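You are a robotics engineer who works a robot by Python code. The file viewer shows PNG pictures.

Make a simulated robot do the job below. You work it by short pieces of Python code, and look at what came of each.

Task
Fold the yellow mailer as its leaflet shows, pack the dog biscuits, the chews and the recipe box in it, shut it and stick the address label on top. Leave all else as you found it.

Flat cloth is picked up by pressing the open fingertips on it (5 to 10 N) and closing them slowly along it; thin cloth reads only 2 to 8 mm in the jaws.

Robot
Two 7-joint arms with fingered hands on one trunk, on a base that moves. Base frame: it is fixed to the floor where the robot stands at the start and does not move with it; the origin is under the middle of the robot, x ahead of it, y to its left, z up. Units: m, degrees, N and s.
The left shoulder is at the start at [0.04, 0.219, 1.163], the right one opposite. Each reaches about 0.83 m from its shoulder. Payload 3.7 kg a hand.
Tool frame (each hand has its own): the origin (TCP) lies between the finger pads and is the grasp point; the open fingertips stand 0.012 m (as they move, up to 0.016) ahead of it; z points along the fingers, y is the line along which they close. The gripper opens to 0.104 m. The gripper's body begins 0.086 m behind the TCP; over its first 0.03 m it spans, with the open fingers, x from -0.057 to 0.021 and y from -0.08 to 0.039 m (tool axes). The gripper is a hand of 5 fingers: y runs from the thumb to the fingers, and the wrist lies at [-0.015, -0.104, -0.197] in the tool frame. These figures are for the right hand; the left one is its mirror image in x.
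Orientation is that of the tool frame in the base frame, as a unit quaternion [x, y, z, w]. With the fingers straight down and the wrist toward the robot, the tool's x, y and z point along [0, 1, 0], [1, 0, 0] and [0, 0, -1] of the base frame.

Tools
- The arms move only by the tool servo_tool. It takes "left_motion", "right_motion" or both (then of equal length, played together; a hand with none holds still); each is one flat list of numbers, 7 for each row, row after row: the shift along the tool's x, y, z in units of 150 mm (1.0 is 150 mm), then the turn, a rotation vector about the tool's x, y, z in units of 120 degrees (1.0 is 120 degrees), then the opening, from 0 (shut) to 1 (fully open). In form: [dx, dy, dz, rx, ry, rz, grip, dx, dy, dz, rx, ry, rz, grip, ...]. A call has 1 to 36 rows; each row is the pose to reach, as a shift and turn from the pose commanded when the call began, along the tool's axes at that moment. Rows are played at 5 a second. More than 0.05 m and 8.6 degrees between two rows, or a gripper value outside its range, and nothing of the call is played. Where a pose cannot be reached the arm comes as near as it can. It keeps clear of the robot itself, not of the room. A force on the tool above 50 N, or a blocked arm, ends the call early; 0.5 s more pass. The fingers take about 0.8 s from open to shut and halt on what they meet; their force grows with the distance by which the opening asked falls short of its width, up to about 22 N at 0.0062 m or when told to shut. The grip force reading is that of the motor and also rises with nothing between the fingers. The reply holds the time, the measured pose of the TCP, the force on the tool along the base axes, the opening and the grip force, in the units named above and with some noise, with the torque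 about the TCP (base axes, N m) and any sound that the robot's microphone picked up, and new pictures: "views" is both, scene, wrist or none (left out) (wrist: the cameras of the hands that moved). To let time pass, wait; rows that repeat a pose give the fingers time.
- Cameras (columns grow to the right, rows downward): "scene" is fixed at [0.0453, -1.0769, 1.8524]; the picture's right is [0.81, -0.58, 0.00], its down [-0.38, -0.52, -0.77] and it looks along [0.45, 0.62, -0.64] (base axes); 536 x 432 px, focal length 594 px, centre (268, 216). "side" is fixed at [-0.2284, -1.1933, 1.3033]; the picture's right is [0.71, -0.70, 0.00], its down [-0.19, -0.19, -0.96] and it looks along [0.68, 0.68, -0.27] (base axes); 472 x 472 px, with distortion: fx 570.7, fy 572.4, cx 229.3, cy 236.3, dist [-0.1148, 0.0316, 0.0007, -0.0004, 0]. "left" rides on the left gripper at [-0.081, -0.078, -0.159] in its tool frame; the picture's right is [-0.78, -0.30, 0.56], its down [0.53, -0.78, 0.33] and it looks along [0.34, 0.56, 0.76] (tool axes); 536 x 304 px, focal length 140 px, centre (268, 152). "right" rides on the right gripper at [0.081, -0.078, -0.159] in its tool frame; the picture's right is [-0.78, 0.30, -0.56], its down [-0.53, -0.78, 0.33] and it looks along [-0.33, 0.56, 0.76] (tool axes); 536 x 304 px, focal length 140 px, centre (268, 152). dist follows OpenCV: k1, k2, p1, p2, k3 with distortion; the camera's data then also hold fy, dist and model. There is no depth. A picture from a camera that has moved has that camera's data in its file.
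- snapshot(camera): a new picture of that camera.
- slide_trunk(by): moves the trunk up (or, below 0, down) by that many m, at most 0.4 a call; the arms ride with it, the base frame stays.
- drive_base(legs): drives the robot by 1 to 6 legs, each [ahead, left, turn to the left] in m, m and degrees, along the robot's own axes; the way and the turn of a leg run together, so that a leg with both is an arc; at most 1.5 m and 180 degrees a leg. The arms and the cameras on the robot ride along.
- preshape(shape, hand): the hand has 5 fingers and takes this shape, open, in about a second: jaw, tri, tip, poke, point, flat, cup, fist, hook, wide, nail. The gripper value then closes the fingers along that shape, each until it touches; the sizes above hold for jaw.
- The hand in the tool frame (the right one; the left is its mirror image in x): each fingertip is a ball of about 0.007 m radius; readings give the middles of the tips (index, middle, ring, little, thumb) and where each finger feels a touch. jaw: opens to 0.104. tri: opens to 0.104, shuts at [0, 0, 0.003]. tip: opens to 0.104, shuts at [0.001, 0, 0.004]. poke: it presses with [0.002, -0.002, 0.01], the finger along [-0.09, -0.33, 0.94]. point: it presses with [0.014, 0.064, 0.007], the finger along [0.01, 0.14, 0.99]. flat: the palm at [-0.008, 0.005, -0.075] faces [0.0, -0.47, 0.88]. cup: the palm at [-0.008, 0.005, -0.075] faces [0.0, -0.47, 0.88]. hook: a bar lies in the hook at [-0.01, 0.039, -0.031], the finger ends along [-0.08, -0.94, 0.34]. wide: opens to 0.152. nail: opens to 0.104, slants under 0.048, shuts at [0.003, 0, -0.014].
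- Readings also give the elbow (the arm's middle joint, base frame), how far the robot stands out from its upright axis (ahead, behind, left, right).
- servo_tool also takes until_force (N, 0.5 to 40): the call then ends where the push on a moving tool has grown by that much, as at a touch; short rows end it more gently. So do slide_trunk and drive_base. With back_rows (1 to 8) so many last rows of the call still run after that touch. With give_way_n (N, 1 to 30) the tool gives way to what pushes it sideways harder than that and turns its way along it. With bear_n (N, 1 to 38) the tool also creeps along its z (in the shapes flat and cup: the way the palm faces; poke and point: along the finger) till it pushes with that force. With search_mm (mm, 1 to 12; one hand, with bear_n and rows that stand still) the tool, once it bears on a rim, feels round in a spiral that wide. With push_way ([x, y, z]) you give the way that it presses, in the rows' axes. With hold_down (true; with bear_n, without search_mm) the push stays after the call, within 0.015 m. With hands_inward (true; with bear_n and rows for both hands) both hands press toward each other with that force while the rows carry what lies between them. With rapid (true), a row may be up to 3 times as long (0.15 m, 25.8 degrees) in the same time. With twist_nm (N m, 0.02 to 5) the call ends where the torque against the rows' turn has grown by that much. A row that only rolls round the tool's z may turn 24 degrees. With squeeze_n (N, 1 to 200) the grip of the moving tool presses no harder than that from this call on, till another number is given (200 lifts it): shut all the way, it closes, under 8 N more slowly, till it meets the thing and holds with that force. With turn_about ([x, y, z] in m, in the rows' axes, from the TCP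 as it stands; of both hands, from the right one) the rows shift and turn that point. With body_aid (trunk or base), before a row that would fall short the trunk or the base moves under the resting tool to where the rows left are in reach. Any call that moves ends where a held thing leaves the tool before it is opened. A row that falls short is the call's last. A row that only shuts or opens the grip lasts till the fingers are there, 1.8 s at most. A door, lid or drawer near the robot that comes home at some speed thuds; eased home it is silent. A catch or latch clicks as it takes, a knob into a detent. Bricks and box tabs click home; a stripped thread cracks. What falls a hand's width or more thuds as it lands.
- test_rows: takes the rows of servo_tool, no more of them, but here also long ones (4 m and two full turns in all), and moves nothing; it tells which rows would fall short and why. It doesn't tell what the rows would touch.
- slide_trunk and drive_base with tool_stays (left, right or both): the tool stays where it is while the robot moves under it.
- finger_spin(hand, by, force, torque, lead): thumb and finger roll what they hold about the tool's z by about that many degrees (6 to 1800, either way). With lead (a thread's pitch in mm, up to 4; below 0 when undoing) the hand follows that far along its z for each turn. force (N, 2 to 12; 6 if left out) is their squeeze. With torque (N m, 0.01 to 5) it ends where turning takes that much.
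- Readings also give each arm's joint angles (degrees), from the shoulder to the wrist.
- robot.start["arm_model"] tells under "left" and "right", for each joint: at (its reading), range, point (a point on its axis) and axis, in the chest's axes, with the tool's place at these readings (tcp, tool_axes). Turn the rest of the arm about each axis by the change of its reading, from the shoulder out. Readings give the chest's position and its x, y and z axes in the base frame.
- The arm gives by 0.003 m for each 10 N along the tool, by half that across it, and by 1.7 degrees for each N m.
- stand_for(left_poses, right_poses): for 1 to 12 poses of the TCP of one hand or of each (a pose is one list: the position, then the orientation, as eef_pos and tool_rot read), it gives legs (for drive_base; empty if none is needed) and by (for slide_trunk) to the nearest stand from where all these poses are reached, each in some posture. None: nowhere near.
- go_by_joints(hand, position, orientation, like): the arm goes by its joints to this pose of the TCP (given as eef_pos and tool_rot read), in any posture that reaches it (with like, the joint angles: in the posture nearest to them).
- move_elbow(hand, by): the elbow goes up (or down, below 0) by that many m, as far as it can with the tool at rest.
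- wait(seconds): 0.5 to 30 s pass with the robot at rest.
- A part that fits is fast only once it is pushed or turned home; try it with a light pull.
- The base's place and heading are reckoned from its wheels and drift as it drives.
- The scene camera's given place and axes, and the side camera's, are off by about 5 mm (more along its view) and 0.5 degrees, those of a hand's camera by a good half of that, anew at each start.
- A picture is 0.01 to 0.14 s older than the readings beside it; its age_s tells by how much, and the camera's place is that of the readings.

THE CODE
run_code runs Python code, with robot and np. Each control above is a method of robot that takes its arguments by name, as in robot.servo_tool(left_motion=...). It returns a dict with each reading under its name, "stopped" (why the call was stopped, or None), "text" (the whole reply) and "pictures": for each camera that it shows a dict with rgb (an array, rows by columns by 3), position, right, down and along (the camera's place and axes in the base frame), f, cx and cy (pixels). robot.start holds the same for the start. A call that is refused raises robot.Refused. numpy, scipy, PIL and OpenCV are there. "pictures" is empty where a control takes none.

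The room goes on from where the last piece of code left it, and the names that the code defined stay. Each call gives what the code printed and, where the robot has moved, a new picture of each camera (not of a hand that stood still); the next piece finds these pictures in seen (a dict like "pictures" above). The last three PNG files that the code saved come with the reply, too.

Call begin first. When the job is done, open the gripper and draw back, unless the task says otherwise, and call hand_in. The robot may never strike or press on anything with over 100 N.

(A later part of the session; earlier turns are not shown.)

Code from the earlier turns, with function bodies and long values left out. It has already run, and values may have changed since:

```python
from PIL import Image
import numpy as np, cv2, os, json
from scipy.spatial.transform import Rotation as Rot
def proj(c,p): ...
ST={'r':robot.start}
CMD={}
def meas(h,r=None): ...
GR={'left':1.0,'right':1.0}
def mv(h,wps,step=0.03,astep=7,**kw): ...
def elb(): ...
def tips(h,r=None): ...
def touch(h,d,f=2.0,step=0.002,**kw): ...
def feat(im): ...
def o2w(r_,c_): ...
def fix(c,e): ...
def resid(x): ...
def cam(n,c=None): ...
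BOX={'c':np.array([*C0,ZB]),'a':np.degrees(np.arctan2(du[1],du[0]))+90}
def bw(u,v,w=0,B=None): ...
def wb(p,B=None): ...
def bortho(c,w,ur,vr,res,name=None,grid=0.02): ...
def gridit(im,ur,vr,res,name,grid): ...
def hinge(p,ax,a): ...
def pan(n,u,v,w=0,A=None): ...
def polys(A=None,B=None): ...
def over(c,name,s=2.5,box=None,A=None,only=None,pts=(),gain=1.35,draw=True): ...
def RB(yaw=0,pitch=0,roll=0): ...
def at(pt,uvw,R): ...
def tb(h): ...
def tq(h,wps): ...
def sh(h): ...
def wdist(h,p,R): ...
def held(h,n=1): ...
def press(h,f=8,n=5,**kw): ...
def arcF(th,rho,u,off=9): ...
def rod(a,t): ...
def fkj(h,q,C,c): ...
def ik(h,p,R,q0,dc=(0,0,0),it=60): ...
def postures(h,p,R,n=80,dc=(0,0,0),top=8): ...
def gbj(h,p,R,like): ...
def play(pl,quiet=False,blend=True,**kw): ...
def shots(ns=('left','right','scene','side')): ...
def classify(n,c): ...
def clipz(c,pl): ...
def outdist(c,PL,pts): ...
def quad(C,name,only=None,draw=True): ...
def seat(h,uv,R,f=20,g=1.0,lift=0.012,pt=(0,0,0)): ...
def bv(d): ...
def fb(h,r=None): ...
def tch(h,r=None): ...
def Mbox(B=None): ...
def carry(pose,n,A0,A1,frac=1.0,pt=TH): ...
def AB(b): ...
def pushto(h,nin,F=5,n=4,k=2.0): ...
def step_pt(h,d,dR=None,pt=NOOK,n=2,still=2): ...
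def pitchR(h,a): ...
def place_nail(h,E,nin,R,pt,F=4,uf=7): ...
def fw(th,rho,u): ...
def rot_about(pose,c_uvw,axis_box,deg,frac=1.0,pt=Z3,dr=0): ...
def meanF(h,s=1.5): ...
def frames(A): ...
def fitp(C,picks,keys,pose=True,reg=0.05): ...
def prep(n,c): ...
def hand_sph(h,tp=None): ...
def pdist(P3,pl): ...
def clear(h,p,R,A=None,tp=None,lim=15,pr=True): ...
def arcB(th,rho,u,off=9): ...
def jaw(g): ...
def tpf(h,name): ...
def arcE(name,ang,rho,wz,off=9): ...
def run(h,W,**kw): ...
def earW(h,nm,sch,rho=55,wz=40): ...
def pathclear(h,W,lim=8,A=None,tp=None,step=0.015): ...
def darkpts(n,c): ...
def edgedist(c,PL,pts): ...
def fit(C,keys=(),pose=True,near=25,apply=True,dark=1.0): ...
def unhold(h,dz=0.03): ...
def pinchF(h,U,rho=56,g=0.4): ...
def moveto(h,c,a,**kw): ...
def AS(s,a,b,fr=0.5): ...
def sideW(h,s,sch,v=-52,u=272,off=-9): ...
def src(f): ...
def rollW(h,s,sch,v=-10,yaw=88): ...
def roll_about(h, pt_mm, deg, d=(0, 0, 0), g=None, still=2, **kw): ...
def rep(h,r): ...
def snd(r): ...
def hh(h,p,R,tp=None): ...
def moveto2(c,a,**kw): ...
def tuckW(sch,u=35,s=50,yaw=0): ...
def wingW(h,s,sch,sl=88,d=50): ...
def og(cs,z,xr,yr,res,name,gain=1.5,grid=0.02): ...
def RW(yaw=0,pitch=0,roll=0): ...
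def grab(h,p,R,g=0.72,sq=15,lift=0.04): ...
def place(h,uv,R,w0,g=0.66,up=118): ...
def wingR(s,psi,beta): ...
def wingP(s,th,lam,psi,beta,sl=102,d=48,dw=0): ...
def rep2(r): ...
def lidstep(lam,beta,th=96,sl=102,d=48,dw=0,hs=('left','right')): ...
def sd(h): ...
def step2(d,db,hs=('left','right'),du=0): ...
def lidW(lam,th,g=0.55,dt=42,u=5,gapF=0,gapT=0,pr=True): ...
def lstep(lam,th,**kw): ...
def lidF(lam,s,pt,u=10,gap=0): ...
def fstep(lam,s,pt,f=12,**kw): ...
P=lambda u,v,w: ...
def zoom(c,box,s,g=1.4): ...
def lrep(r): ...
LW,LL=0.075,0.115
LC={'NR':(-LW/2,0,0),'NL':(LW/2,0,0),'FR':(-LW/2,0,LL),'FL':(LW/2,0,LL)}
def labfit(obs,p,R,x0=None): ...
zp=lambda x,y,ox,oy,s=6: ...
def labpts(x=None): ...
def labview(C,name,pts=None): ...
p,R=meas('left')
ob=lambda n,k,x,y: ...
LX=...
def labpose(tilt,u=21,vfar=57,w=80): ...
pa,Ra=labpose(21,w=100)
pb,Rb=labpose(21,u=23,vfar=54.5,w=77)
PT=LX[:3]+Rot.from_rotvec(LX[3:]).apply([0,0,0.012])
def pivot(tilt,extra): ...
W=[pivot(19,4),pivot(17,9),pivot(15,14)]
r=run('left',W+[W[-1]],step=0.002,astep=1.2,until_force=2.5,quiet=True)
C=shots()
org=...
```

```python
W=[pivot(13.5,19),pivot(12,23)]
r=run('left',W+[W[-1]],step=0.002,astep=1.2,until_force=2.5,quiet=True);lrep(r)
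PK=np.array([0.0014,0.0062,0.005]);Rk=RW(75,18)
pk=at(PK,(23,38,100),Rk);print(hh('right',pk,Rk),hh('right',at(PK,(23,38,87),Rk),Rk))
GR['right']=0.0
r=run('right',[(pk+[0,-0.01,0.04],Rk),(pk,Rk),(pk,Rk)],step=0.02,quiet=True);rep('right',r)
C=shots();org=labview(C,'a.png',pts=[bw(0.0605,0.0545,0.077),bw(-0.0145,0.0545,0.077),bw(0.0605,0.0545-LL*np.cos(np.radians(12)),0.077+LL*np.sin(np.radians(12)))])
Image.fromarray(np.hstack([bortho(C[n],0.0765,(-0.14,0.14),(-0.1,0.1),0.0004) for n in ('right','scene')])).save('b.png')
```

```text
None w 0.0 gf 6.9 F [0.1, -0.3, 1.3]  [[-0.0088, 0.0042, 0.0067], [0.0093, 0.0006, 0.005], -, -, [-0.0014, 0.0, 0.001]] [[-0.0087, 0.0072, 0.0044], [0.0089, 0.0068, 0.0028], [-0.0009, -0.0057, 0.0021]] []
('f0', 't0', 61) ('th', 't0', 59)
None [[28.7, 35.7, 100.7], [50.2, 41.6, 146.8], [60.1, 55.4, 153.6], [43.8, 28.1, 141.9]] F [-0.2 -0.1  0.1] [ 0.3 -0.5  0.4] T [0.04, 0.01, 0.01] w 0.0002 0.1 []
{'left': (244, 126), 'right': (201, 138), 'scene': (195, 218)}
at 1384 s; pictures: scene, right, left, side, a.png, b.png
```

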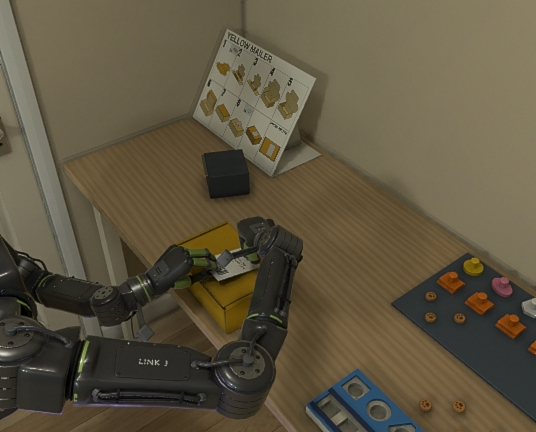

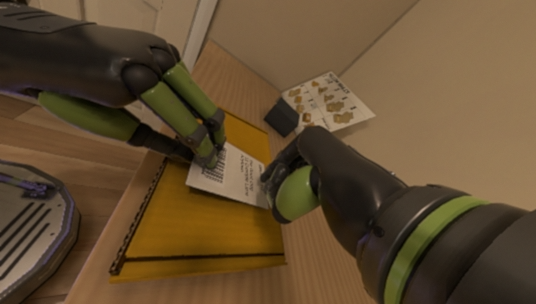

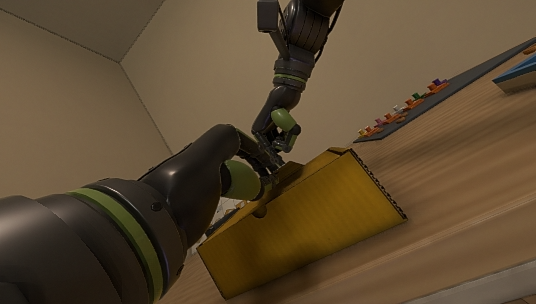

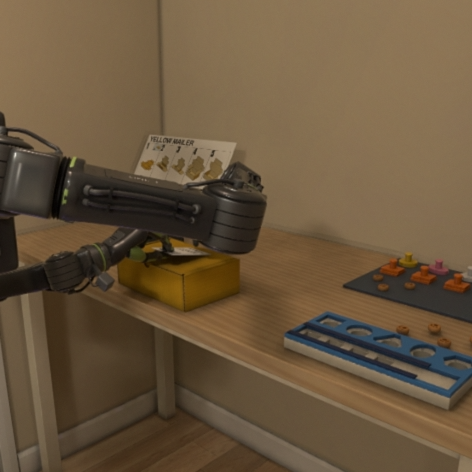

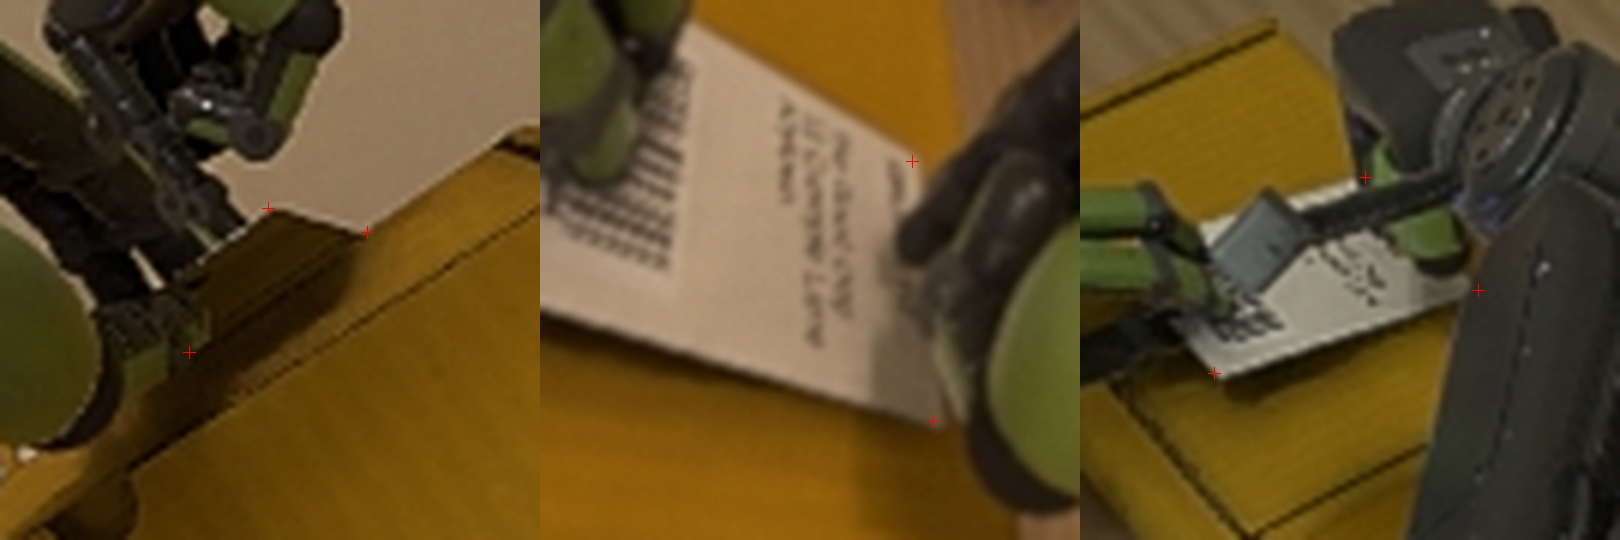

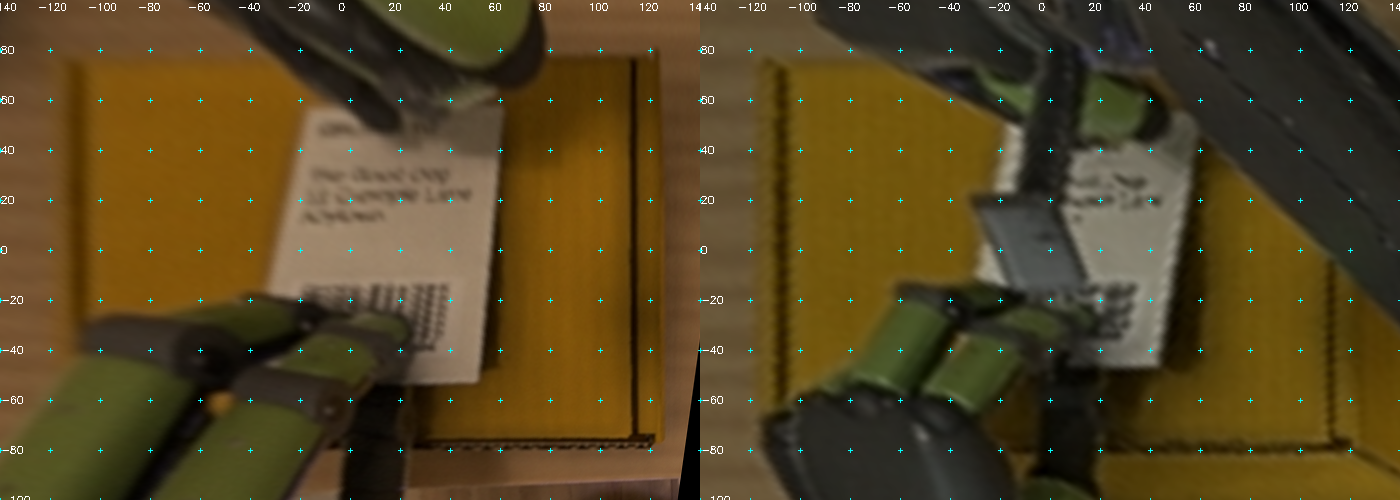

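```python
p,R=CMD['right'];d=bv(np.array([-5,2,-8])/1000)
r=run('right',[(p+d,R)]*2,step=0.004,quiet=True);rep('right',r)
r=touch('right',[0,0,-0.012],f=1.2,step=0.001,views='none',quiet=True);rep('right',r);print(tch('right'))
r=press('right',f=2,n=5,views='none',quiet=True);rep('right',r);print(tch('right'));lrep(r)
C=shots()
Image.fromarray(np.hstack([bortho(C[n],0.0765,(-0.14,0.14),(-0.1,0.1),0.0004) for n in ('right','scene')])).save('b.png')
over(C['left'],'a.png',6,(180,100,400,250),draw=False,pts=[])
```

```text
None [[23.7, 36.8, 92.9], [45.2, 42.6, 139.0], [55.1, 56.5, 145.8], [38.8, 29.2, 134.1]] F [-0.7 -0.3 -0.9] [ 0.8 -0.6  0.4] T [-0.04, -0.02, 0.01] w 0.0002 0.1 []
t=1386.7 stop=stopped in row 5 (right hand): the force on the tool changed by as much as was asked; the commanded pose now lies on the row's line, as far along as the tool got
 r p=[ 0.5661 -0.2777  0.9431] dp=[0. 0. 0.] dA=0.0 F=[0.4, 0.0, 0.3] T=[0.01, 0.01, -0.02] w=0.0002 gf=0.0
  | left_touch: [[-0.0088, 0.0031, 0.0051], [0.008, 0.0013, 0.0037], -, -, [-0.0008, -0.0008, 0.0015]]
  | right joints allow a turn about the tool's z of: [20.0, -80.0]
  | stopped in row 5 (right hand): the force on the tool changed by as much as was asked; the commanded pose now lies on the row's line, as far along as the tool got
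stopped in row 5 (right hand): the force on the tool changed by as much as was asked; the commanded pose now lies on the row's line, as far along as the tool got [[24.3, 37.5, 89.5], [45.2, 42.8, 134.0], [55.1, 56.7, 140.8], [38.8, 29.4, 129.1]] F [-0.   0.4  0.3] [-1.  -0.   1.1] T [0.01, 0.01, -0.02] w 0.0002 0.0 ["stopped in row 5 (right hand): the force on the tool changed by as much as was asked; the commanded pose now lies on the row's line, as far along as the tool got"]
-
None [[25.3, 37.7, 87.7], [45.2, 43.2, 133.7], [55.1, 57.1, 140.5], [38.8, 29.8, 128.8]] F [1.4 0.3 3.3] [0.5 0.  0.4] T [0.07, 0.01, -0.02] w 0.0002 0.1 []
 [[0.005, 0.0031, 0.0111], -, -, -, -]
None w 0.0005 gf 7.2 F [0.0, -0.5, 0.4]  [[-0.0096, 0.0027, 0.0048], [0.0087, 0.0008, 0.0045], -, -, [-0.0011, -0.0003, 0.0006]] [[-0.0078, 0.007, 0.0038], [0.0083, 0.0061, 0.0032], [-0.0009, -0.0057, 0.0021]] []
at 1388 s; pictures: scene, right, side, b.png, a.png
```

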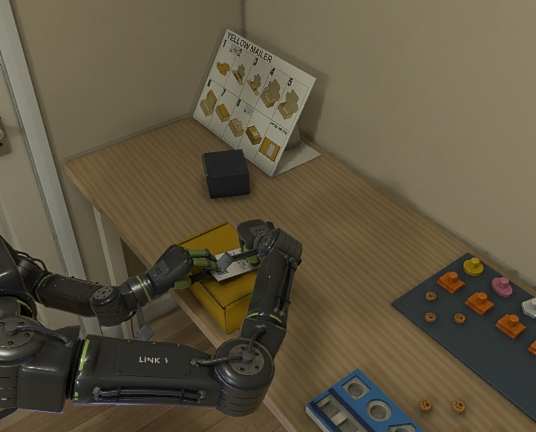

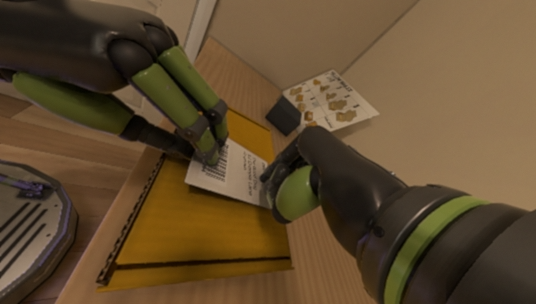

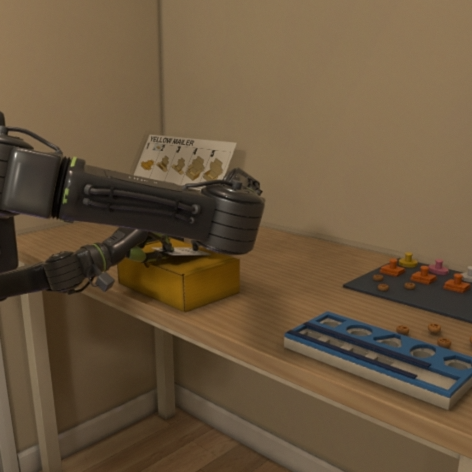

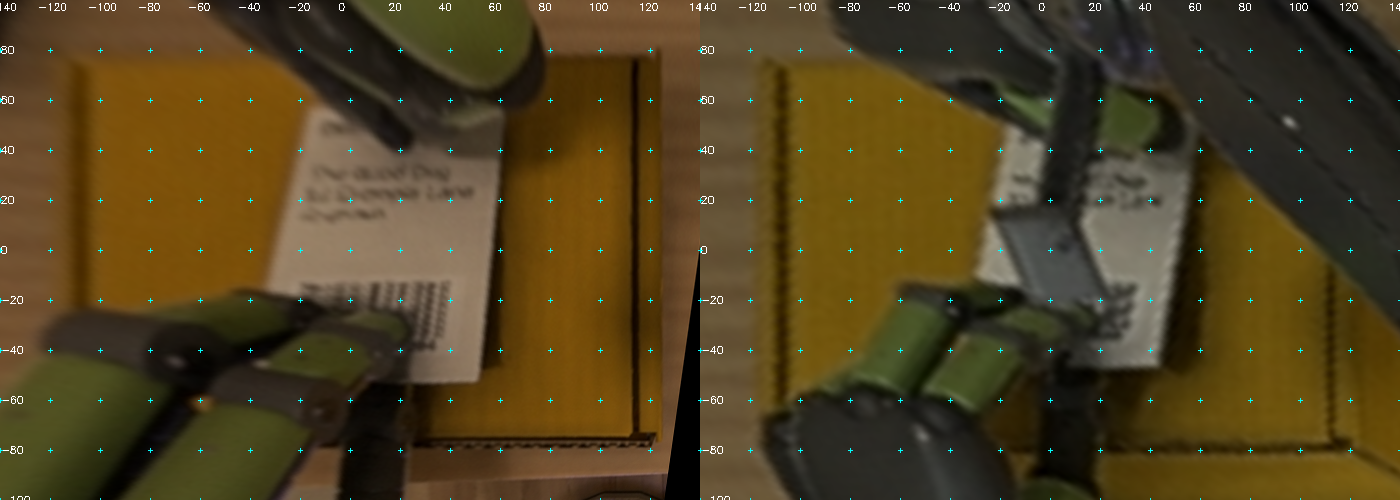

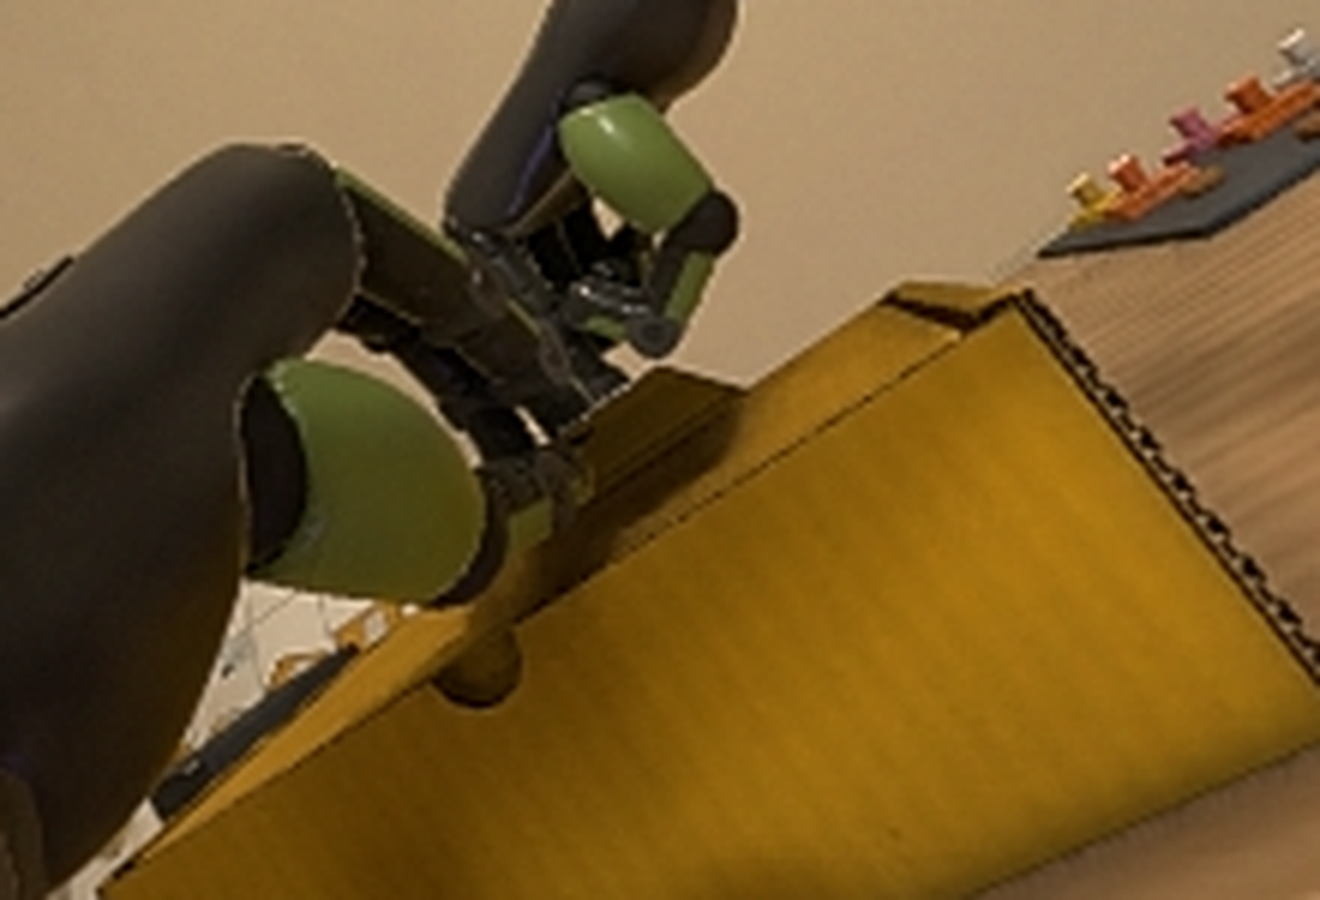

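```python
p,R=CMD['left']
r=play({'left':[(p,R,g) for g in (0.04,0.07,0.09,0.09,0.09)]},views='none',quiet=True);lrep(r);print(tb('left')[[0,1,4]],tb('right')[0],fb('right'))
p,R=CMD['left']
r=mv('left',[(p+bv([0,-0.008,0]),R,0.09)],step=0.001,views='none',quiet=True);lrep(r);print(tb('left')[[0,1,4]],tb('right')[0],fb('right'))
C=shots()
Image.fromarray(np.hstack([bortho(C[n],0.0765,(-0.14,0.14),(-0.1,0.1),0.0004) for n in ('right','scene')])).save('b.png')
over(C['left'],'a.png',6,(180,100,400,250),draw=False,pts=[])
```

```text
None w 0.0091 gf 0.1 F [0.7, -0.5, -1.2]  [-, -, -, -, [0.0, -0.0032, -0.0006]] [[-0.0081, 0.0119, 0.0042], [0.0077, 0.0102, 0.0024], [-0.0004, -0.0102, 0.0018]] []
[[ 33.2 -38.3 108.7]
 [ 17.3 -39.8 109. ]
 [ 23.8 -50.4  90.9]] [24.9 37.8 87.5] [-0.6  0.6  3. ]
None w 0.0084 gf 0.1 F [-0.4, 0.3, 0.0]  [-, -, -, -, [-0.0003, -0.0024, 0.0]] [[-0.0081, 0.0119, 0.0042], [0.0077, 0.0102, 0.0024], [-0.0013, -0.0099, 0.002]] []
[[ 33.  -45.2 107.8]
 [ 17.1 -46.7 108.1]
 [ 24.5 -57.   90.1]] [27.1 35.4 88.4] [0.6 0.1 2.1]
at 1392 s; pictures: scene, left, side, b.png, a.png
```

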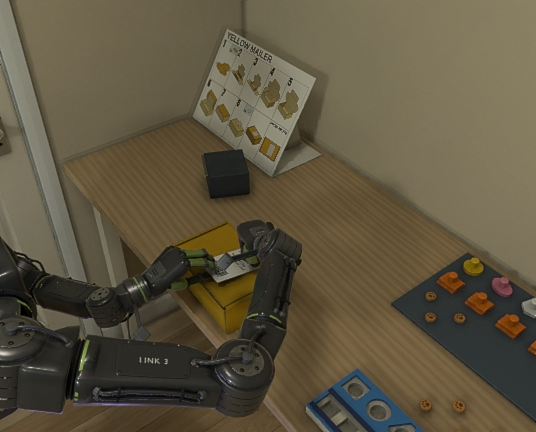

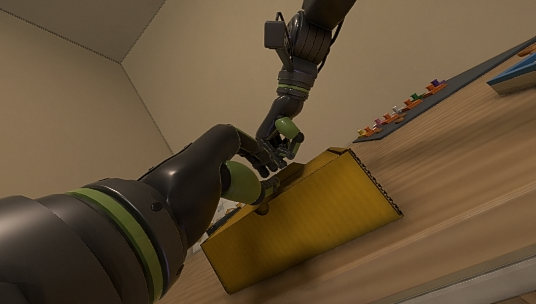

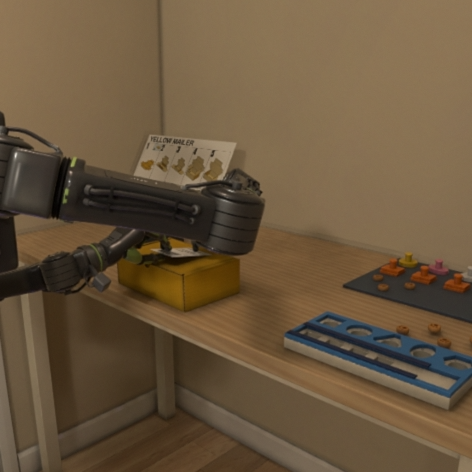

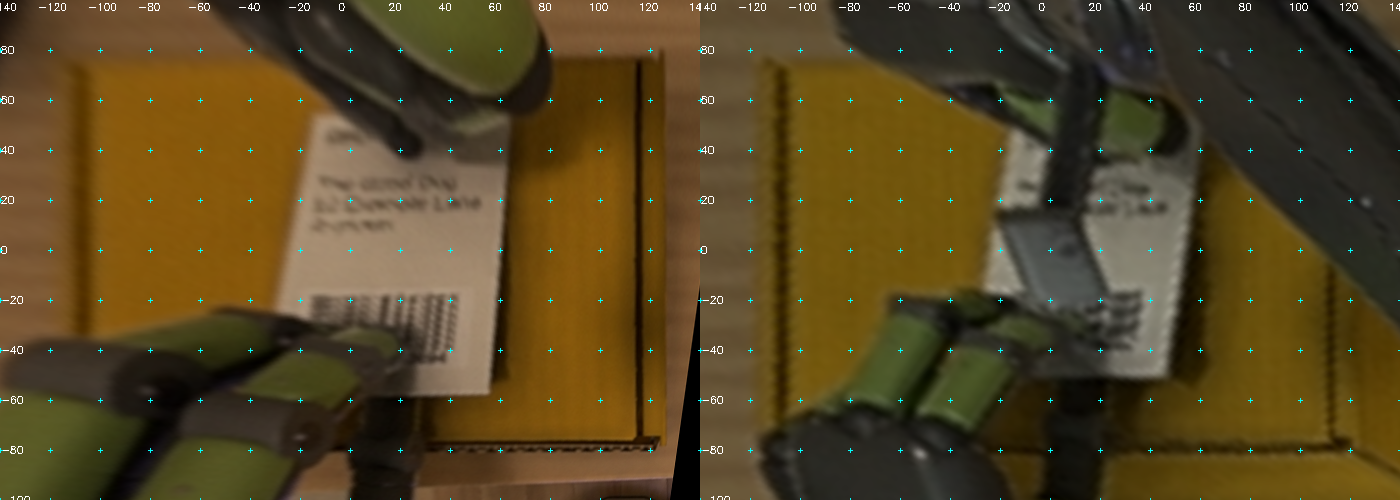

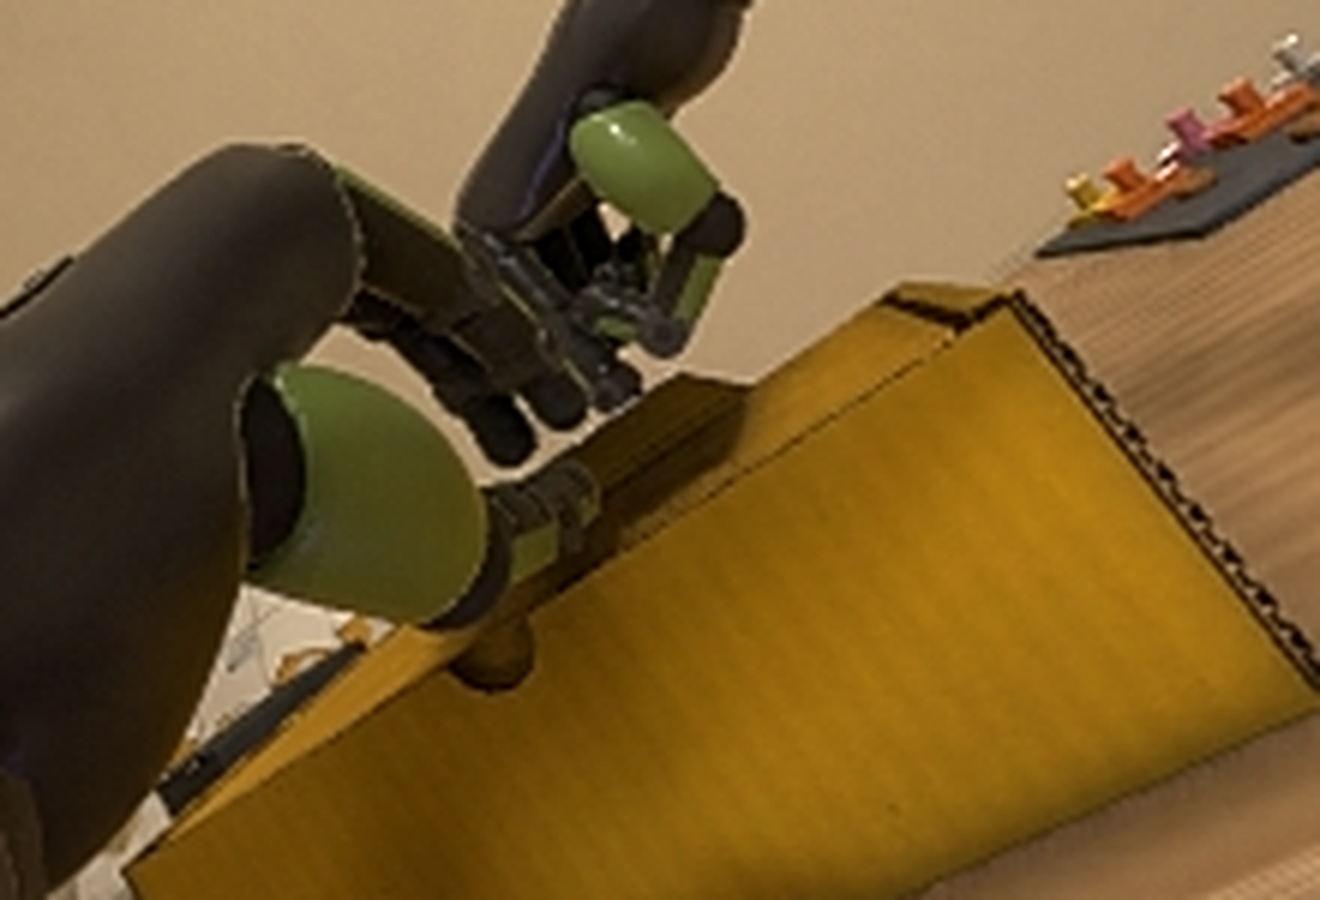

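```python
p,R=CMD['left']
r=mv('left',[(p+bv([0,-0.005,-0.003]),R,0.09),(p+bv([0,-0.014,-0.003]),R,0.09)],step=0.001,views='none',quiet=True);lrep(r);print(tb('left')[[0,1,4]],tb('right')[0],fb('right'))
r=robot.wait(seconds=1.0);ST['r']=r;print(tb('right')[0],fb('right'),snd(r))
C=shots()
Image.fromarray(np.hstack([bortho(C[n],0.0765,(-0.14,0.14),(-0.1,0.1),0.0004) for n in ('right','scene')])).save('b.png')
over(C['left'],'a.png',6,(180,100,400,250),draw=False,pts=[])
```

```text
None w 0.0085 gf 0.1 F [-0.3, 0.0, 0.7]  [-, -, -, -, [-0.0028, -0.0202, 0.0047]] [[-0.0081, 0.0119, 0.0042], [0.0089, 0.0107, 0.0039], [0.0001, -0.0111, 0.0024]] []
[[ 33.8 -60.  105.5]
 [ 16.8 -59.9 105.6]
 [ 23.9 -72.   86.6]] [24.2 36.6 83.9] [0.6 0.2 0.7]
[24.9 38.1 84.4] [ 0.2 -0.3  2.1] []
at 1397 s; pictures: scene, right, left, side, b.png, a.png
```

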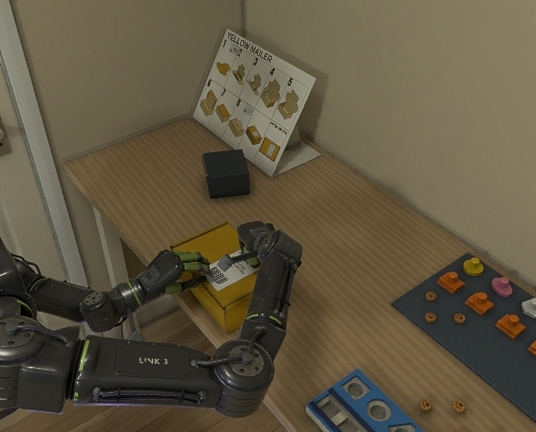

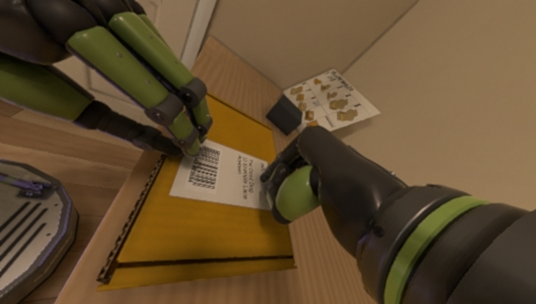

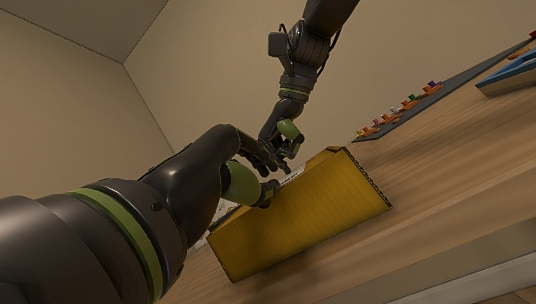

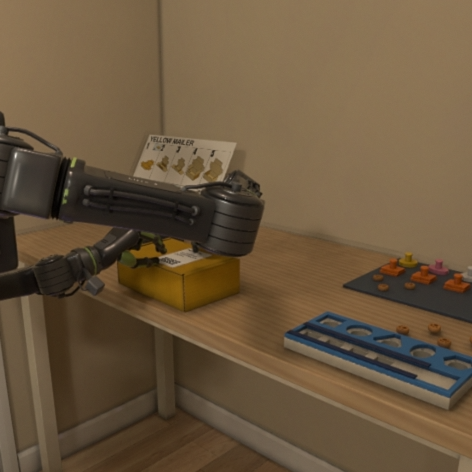

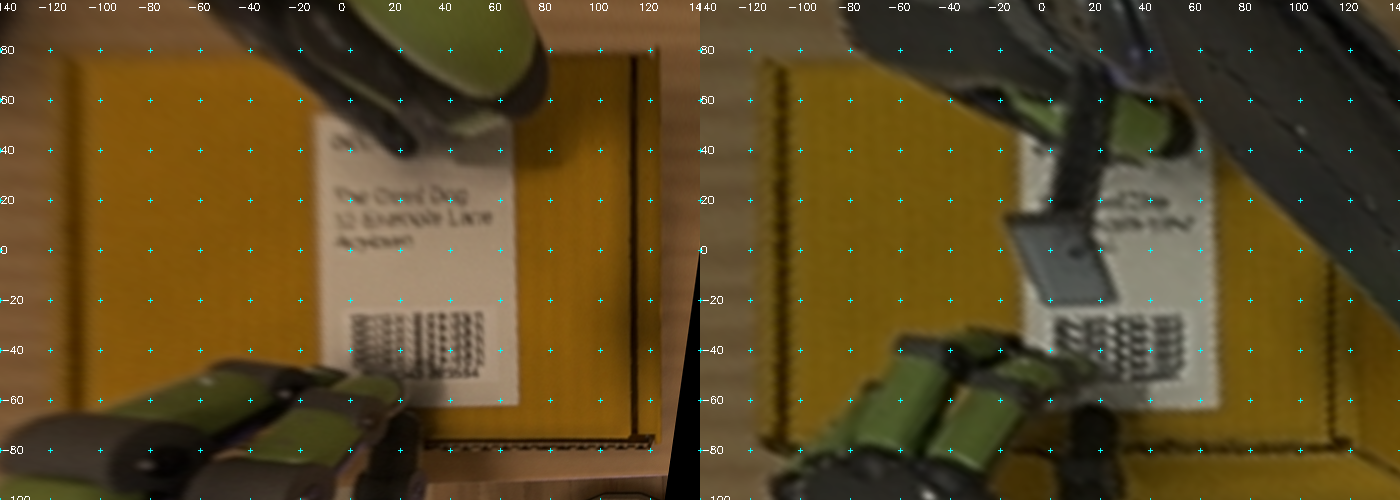

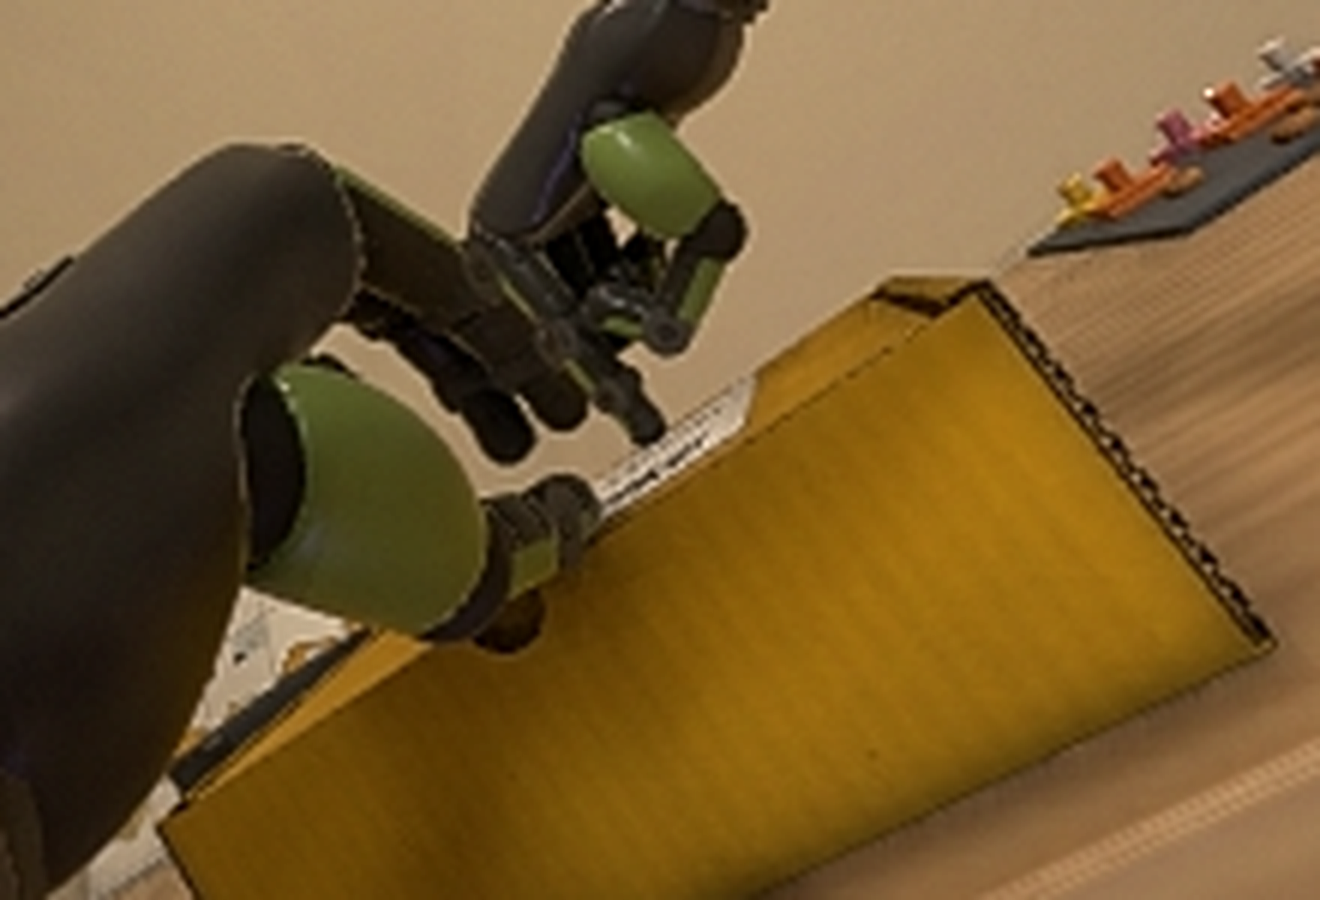

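```python
p,R=CMD['left']
r=run('left',[(p+bv([0,-0.008,0.012]),R,0.09),(p+bv([-0.03,-0.02,0.05]),R,0.09),(np.array([0.47,-0.10,1.03]),RW(-15,55),0.3)],step=0.015,astep=5,quiet=True);lrep(r);elb()
print(tb('right')[0],fb('right'))
r=press('right',f=6,n=10,views='none',quiet=True);rep('right',r)
C=shots();quad(C,'a.png',only=['lid'],draw=False)
```

```text
None w 0.0286 gf 0.0 F [-0.2, 0.3, 0.0] - [[-0.0088, 0.0224, 0.0035], [0.0072, 0.022, 0.0037], [0.0001, -0.0231, 0.0024]] []
 elbows [0.1073, 0.2148, 1.0079] [0.3166, -0.6294, 1.1102] 
 qL [13.4, 55.4, -39.2, 140.0, 150.2, 47.3, -104.9] qR [72.4, 32.6, -79.0, 78.9, 111.5, -43.5, -46.1] trunk [-0.427, 0.045]
[22.  37.4 85.3] [ 1.  -0.7  2.6]
None [[25.5, 37.6, 81.7], [44.9, 43.7, 128.0], [54.8, 57.6, 134.9], [39.2, 30.1, 122.8]] F [-0.9  0.4  5.4] [-0.   0.4  0. ] T [0.04, 0.04, 0.04] w 0.0002 0.0 []
at 1404 s; pictures: scene, left, side, a.png
```

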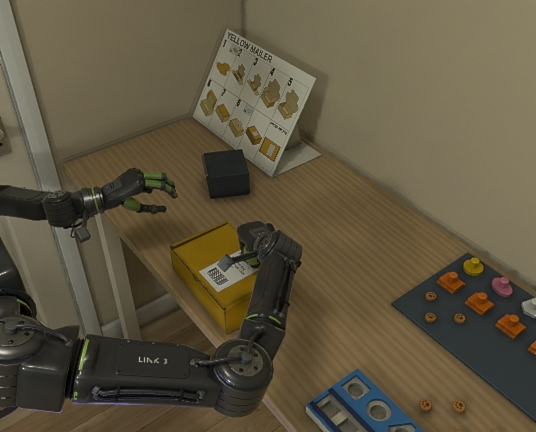

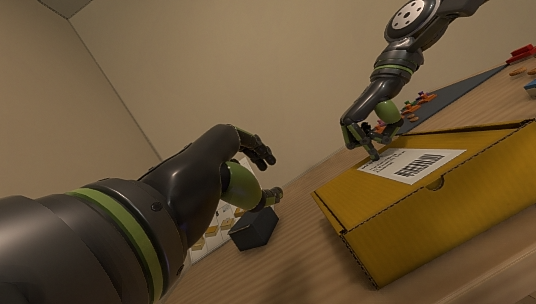

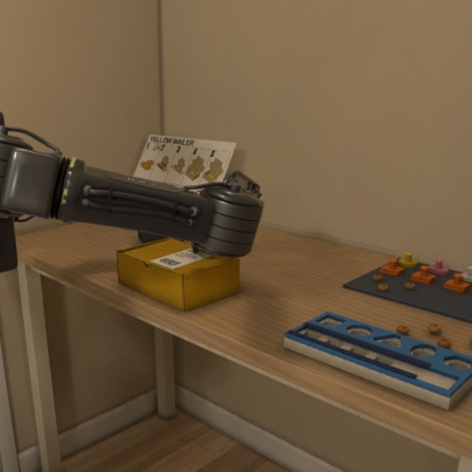

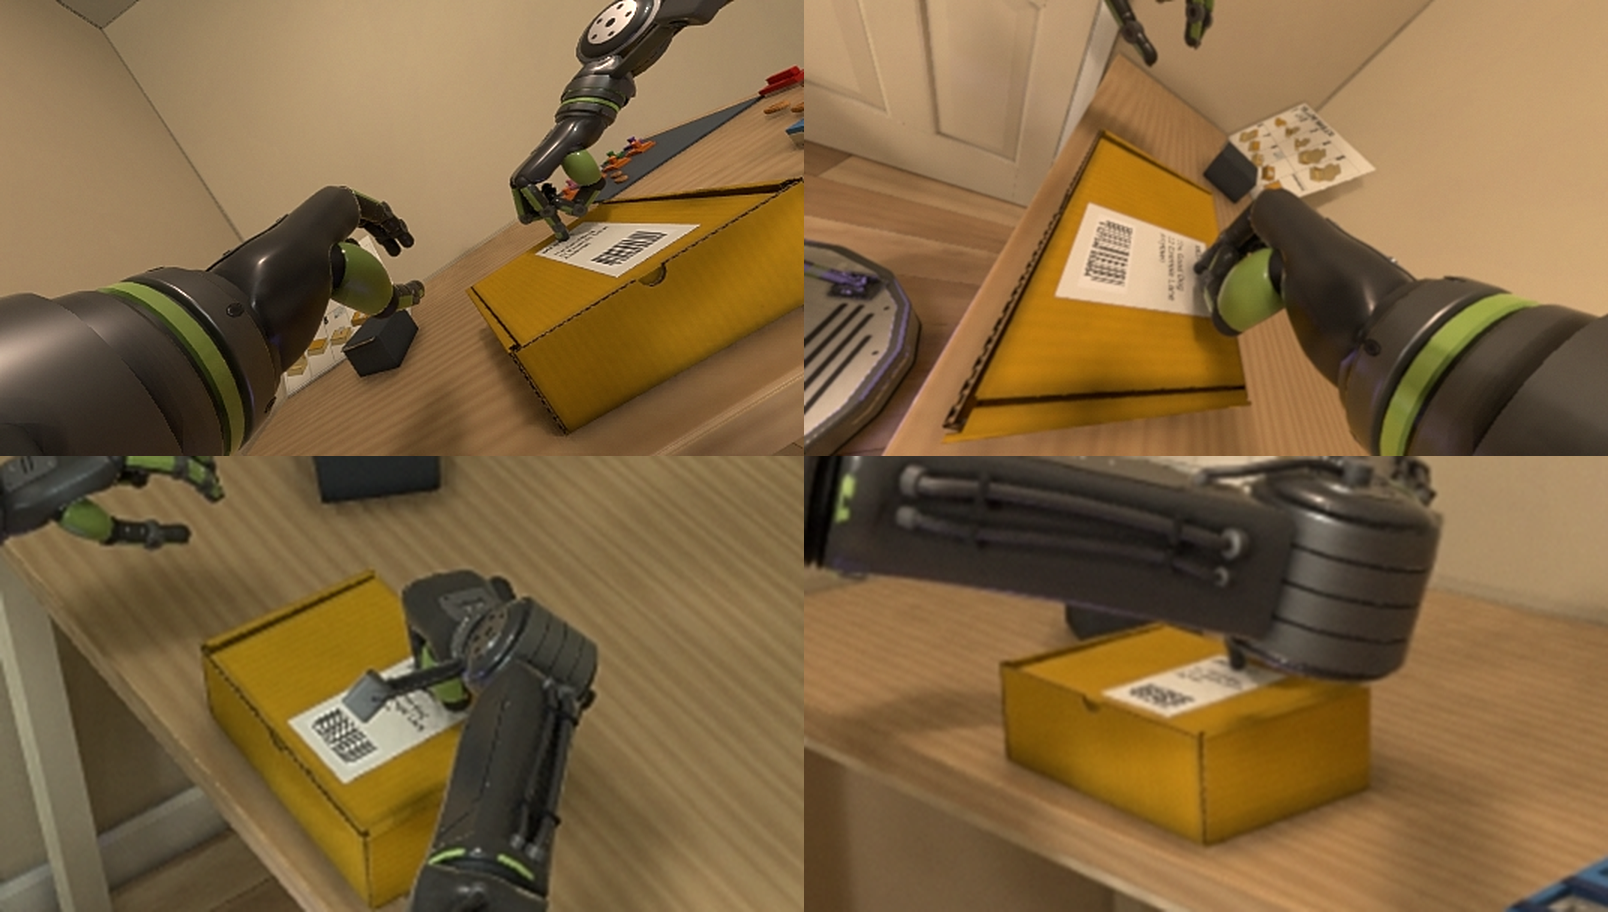

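```python
unhold('right',0.008);rep('right',ST['r'])
fit(shots(),keys=('lid',),apply=False,near=8)
Rk=CMD['right'][1];PK=np.array(ST['r']['right_fingertips'][0]);print(PK)
r=run('right',[(at(PK,(27,-3,95),Rk),Rk),(at(PK,(27,-3,85),Rk),Rk),(at(PK,(27,-3,85),Rk),Rk)],step=0.008,quiet=True)
for i in range(9):
    r=step_pt('right',(0,0,-1.2),pt=PK,n=1,still=3);print(tb('right')[0],fb('right'),tch('right'),snd(r))
    if r['right_contact_force'][2]>6:break
C=shots();quad(C,'a.png',only=['lid'],draw=False);fit(C,keys=('lid',),apply=False,near=8)
```

```text
None [[27.6, 35.1, 96.8], [45.2, 43.9, 142.7], [55.0, 57.7, 149.6], [41.1, 30.2, 138.0]] F [ 0.5 -0.4 -0.4] [-0.3  0.5 -0.5] T [-0.04, 0.0, -0.01] w 0.0002 0.0 []
fit: d= [-2.  -3.2] da=0.1 {'lid': 91.8} c [ 0.5253 -0.2551  0.852 ] a -0.1 cost 565
[ 0.0041 -0.0037  0.002 ]
[25.8 -3.1 82.6] [-0.4 -0.4  0.5] - []
[27.8 -2.5 81.8] [-0.6 -0.   0.5] - []
[24.  -0.4 81.9] [ 0.7 -0.5  2.1]  [[0.0044, 0.0015, 0.0106], -, -, -, -] []
[20.1  1.7 82.9] [ 0.2 -0.1  4.1]  [[0.0047, 0.0055, 0.0117], -, -, -, -] []
[19.6  1.2 83.2] [-0.5 -0.3  7. ]  [[0.0048, 0.0051, 0.0115], -, -, -, -] []
fit: d= [-2.3 -2.5] da=0.0 {'lid': 92.0} c [ 0.525  -0.2543  0.852 ] a -0.2 cost 544
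at 1412 s; pictures: scene, right, side, a.png
```

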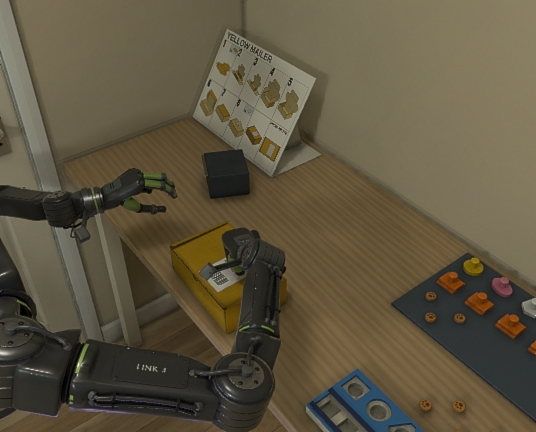

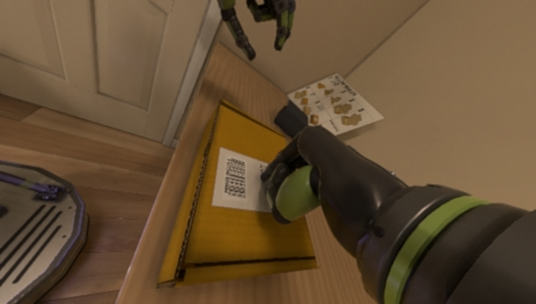

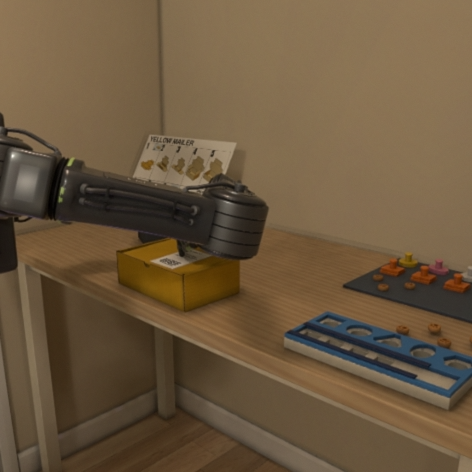

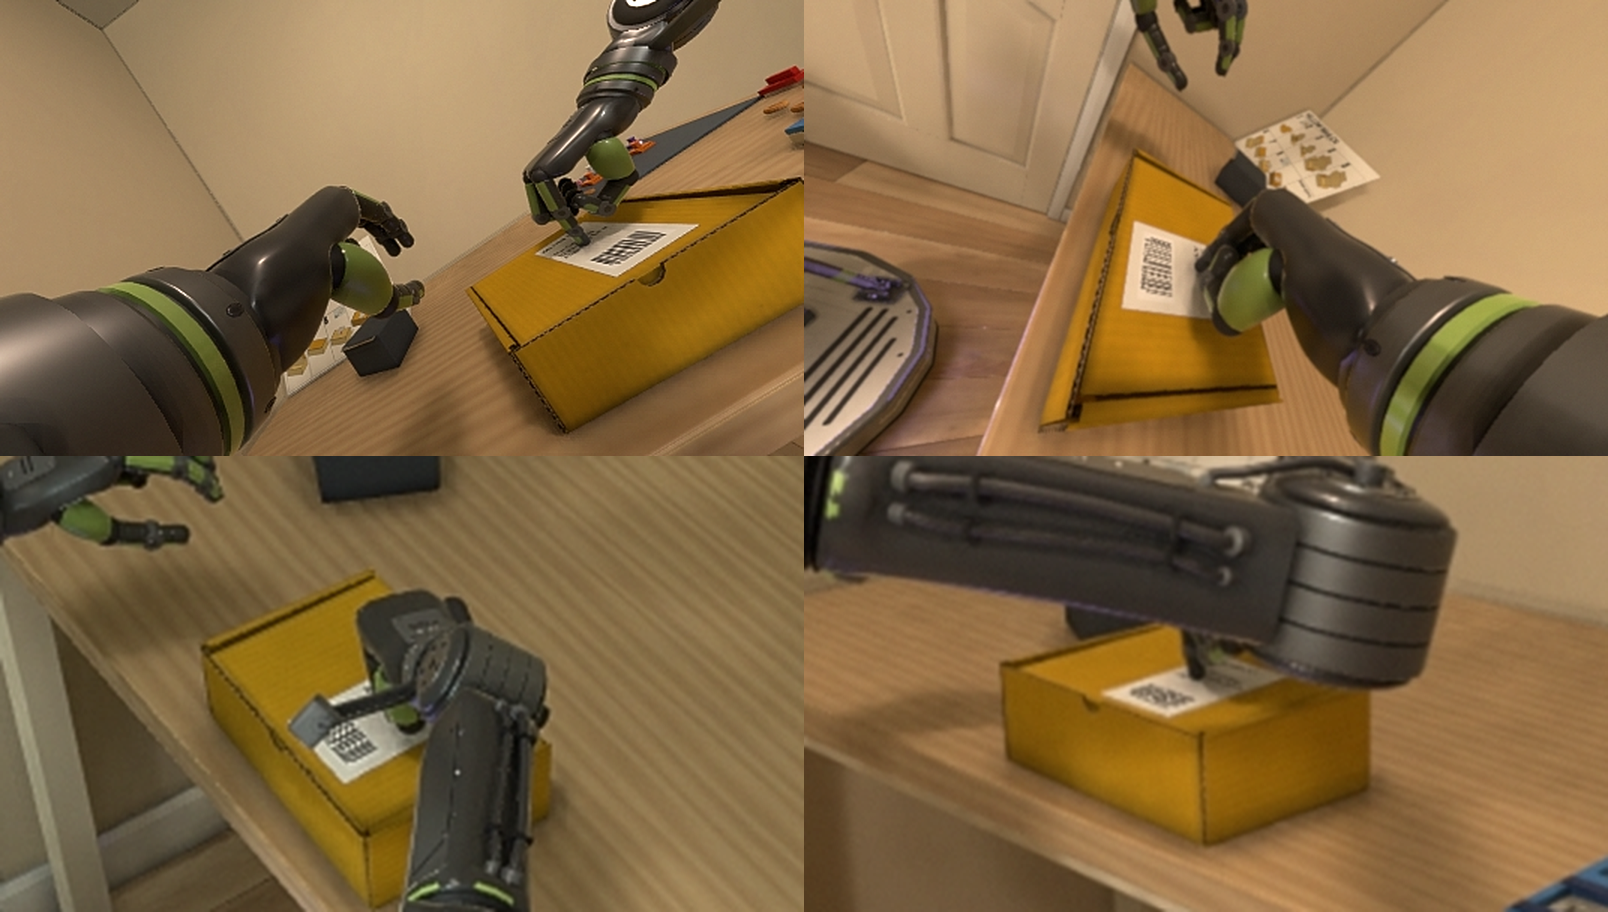

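```python
r=press('right',f=9,n=10,views='none',quiet=True);rep('right',r)
unhold('right',0.006)
for (u,v) in [(4,38),(50,38),(50,-3),(50,-46),(27,-46),(4,-46),(4,-3)]:
    PK=np.array([0.003,0.002,0.004])
    r=run('right',[(at(PK,(u,v,95),Rk),Rk),(at(PK,(u,v,83.5),Rk),Rk)],step=0.012,quiet=True)
    r=press('right',f=7,n=12,views='none',quiet=True);print((u,v),tb('right')[0],fb('right'),r['stopped'],snd(r))
    unhold('right',0.006)
p,R=CMD['right'];r=run('right',[(bw(0.06,0.10,0.13),Rk)],step=0.02,quiet=True)
C=shots();quad(C,'a.png',only=['lid'],draw=False);fit(C,keys=('lid',),apply=True,near=8)
Lb=np.hstack([bortho(C[n],0.075,(-0.14,0.14),(-0.1,0.1),0.0004) for n in ('right','scene')]);Image.fromarray(Lb).save('b.png');Cpre=C
```

```text
None [[26.8, -2.5, 84.0], [43.8, 5.7, 129.6], [53.7, 19.6, 136.4], [38.0, -7.8, 124.3]] F [-3.9  0.7  8.7] [-0.9  0.6 -0.2] T [0.07, 0.04, -0.01] w 0.0002 0.1 []
(4, 38) [ 6.2 37.8 83.2] [ 1.4 -2.6  7.6] None []
(50, 38) [51.5 39.4 83.8] [ 1.7 -2.1  7.3] None []
(50, -3) [53.1 -1.7 83.1] [ 1.8 -2.1  7.9] None []
(50, -46) [ 51.9 -44.6  79.8] [-0.9 -1.8  5.9] None []
(27, -46) [ 28.4 -46.2  81.3] [ 1.3 -2.4  7.6] None []
(4, -46) [  6.9 -44.5  81.4] [ 2.1 -2.1  7.1] None []
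(4, -3) [ 1.9 -1.4 83.1] [ 1.9 -1.4  5.8] None []
fit: d= [-2.7 -2.1] da=-0.1 {'lid': 91.9} c [ 0.5247 -0.2539  0.852 ] a -0.3 cost 610
at 1452 s; pictures: scene, right, side, a.png, b.png
```

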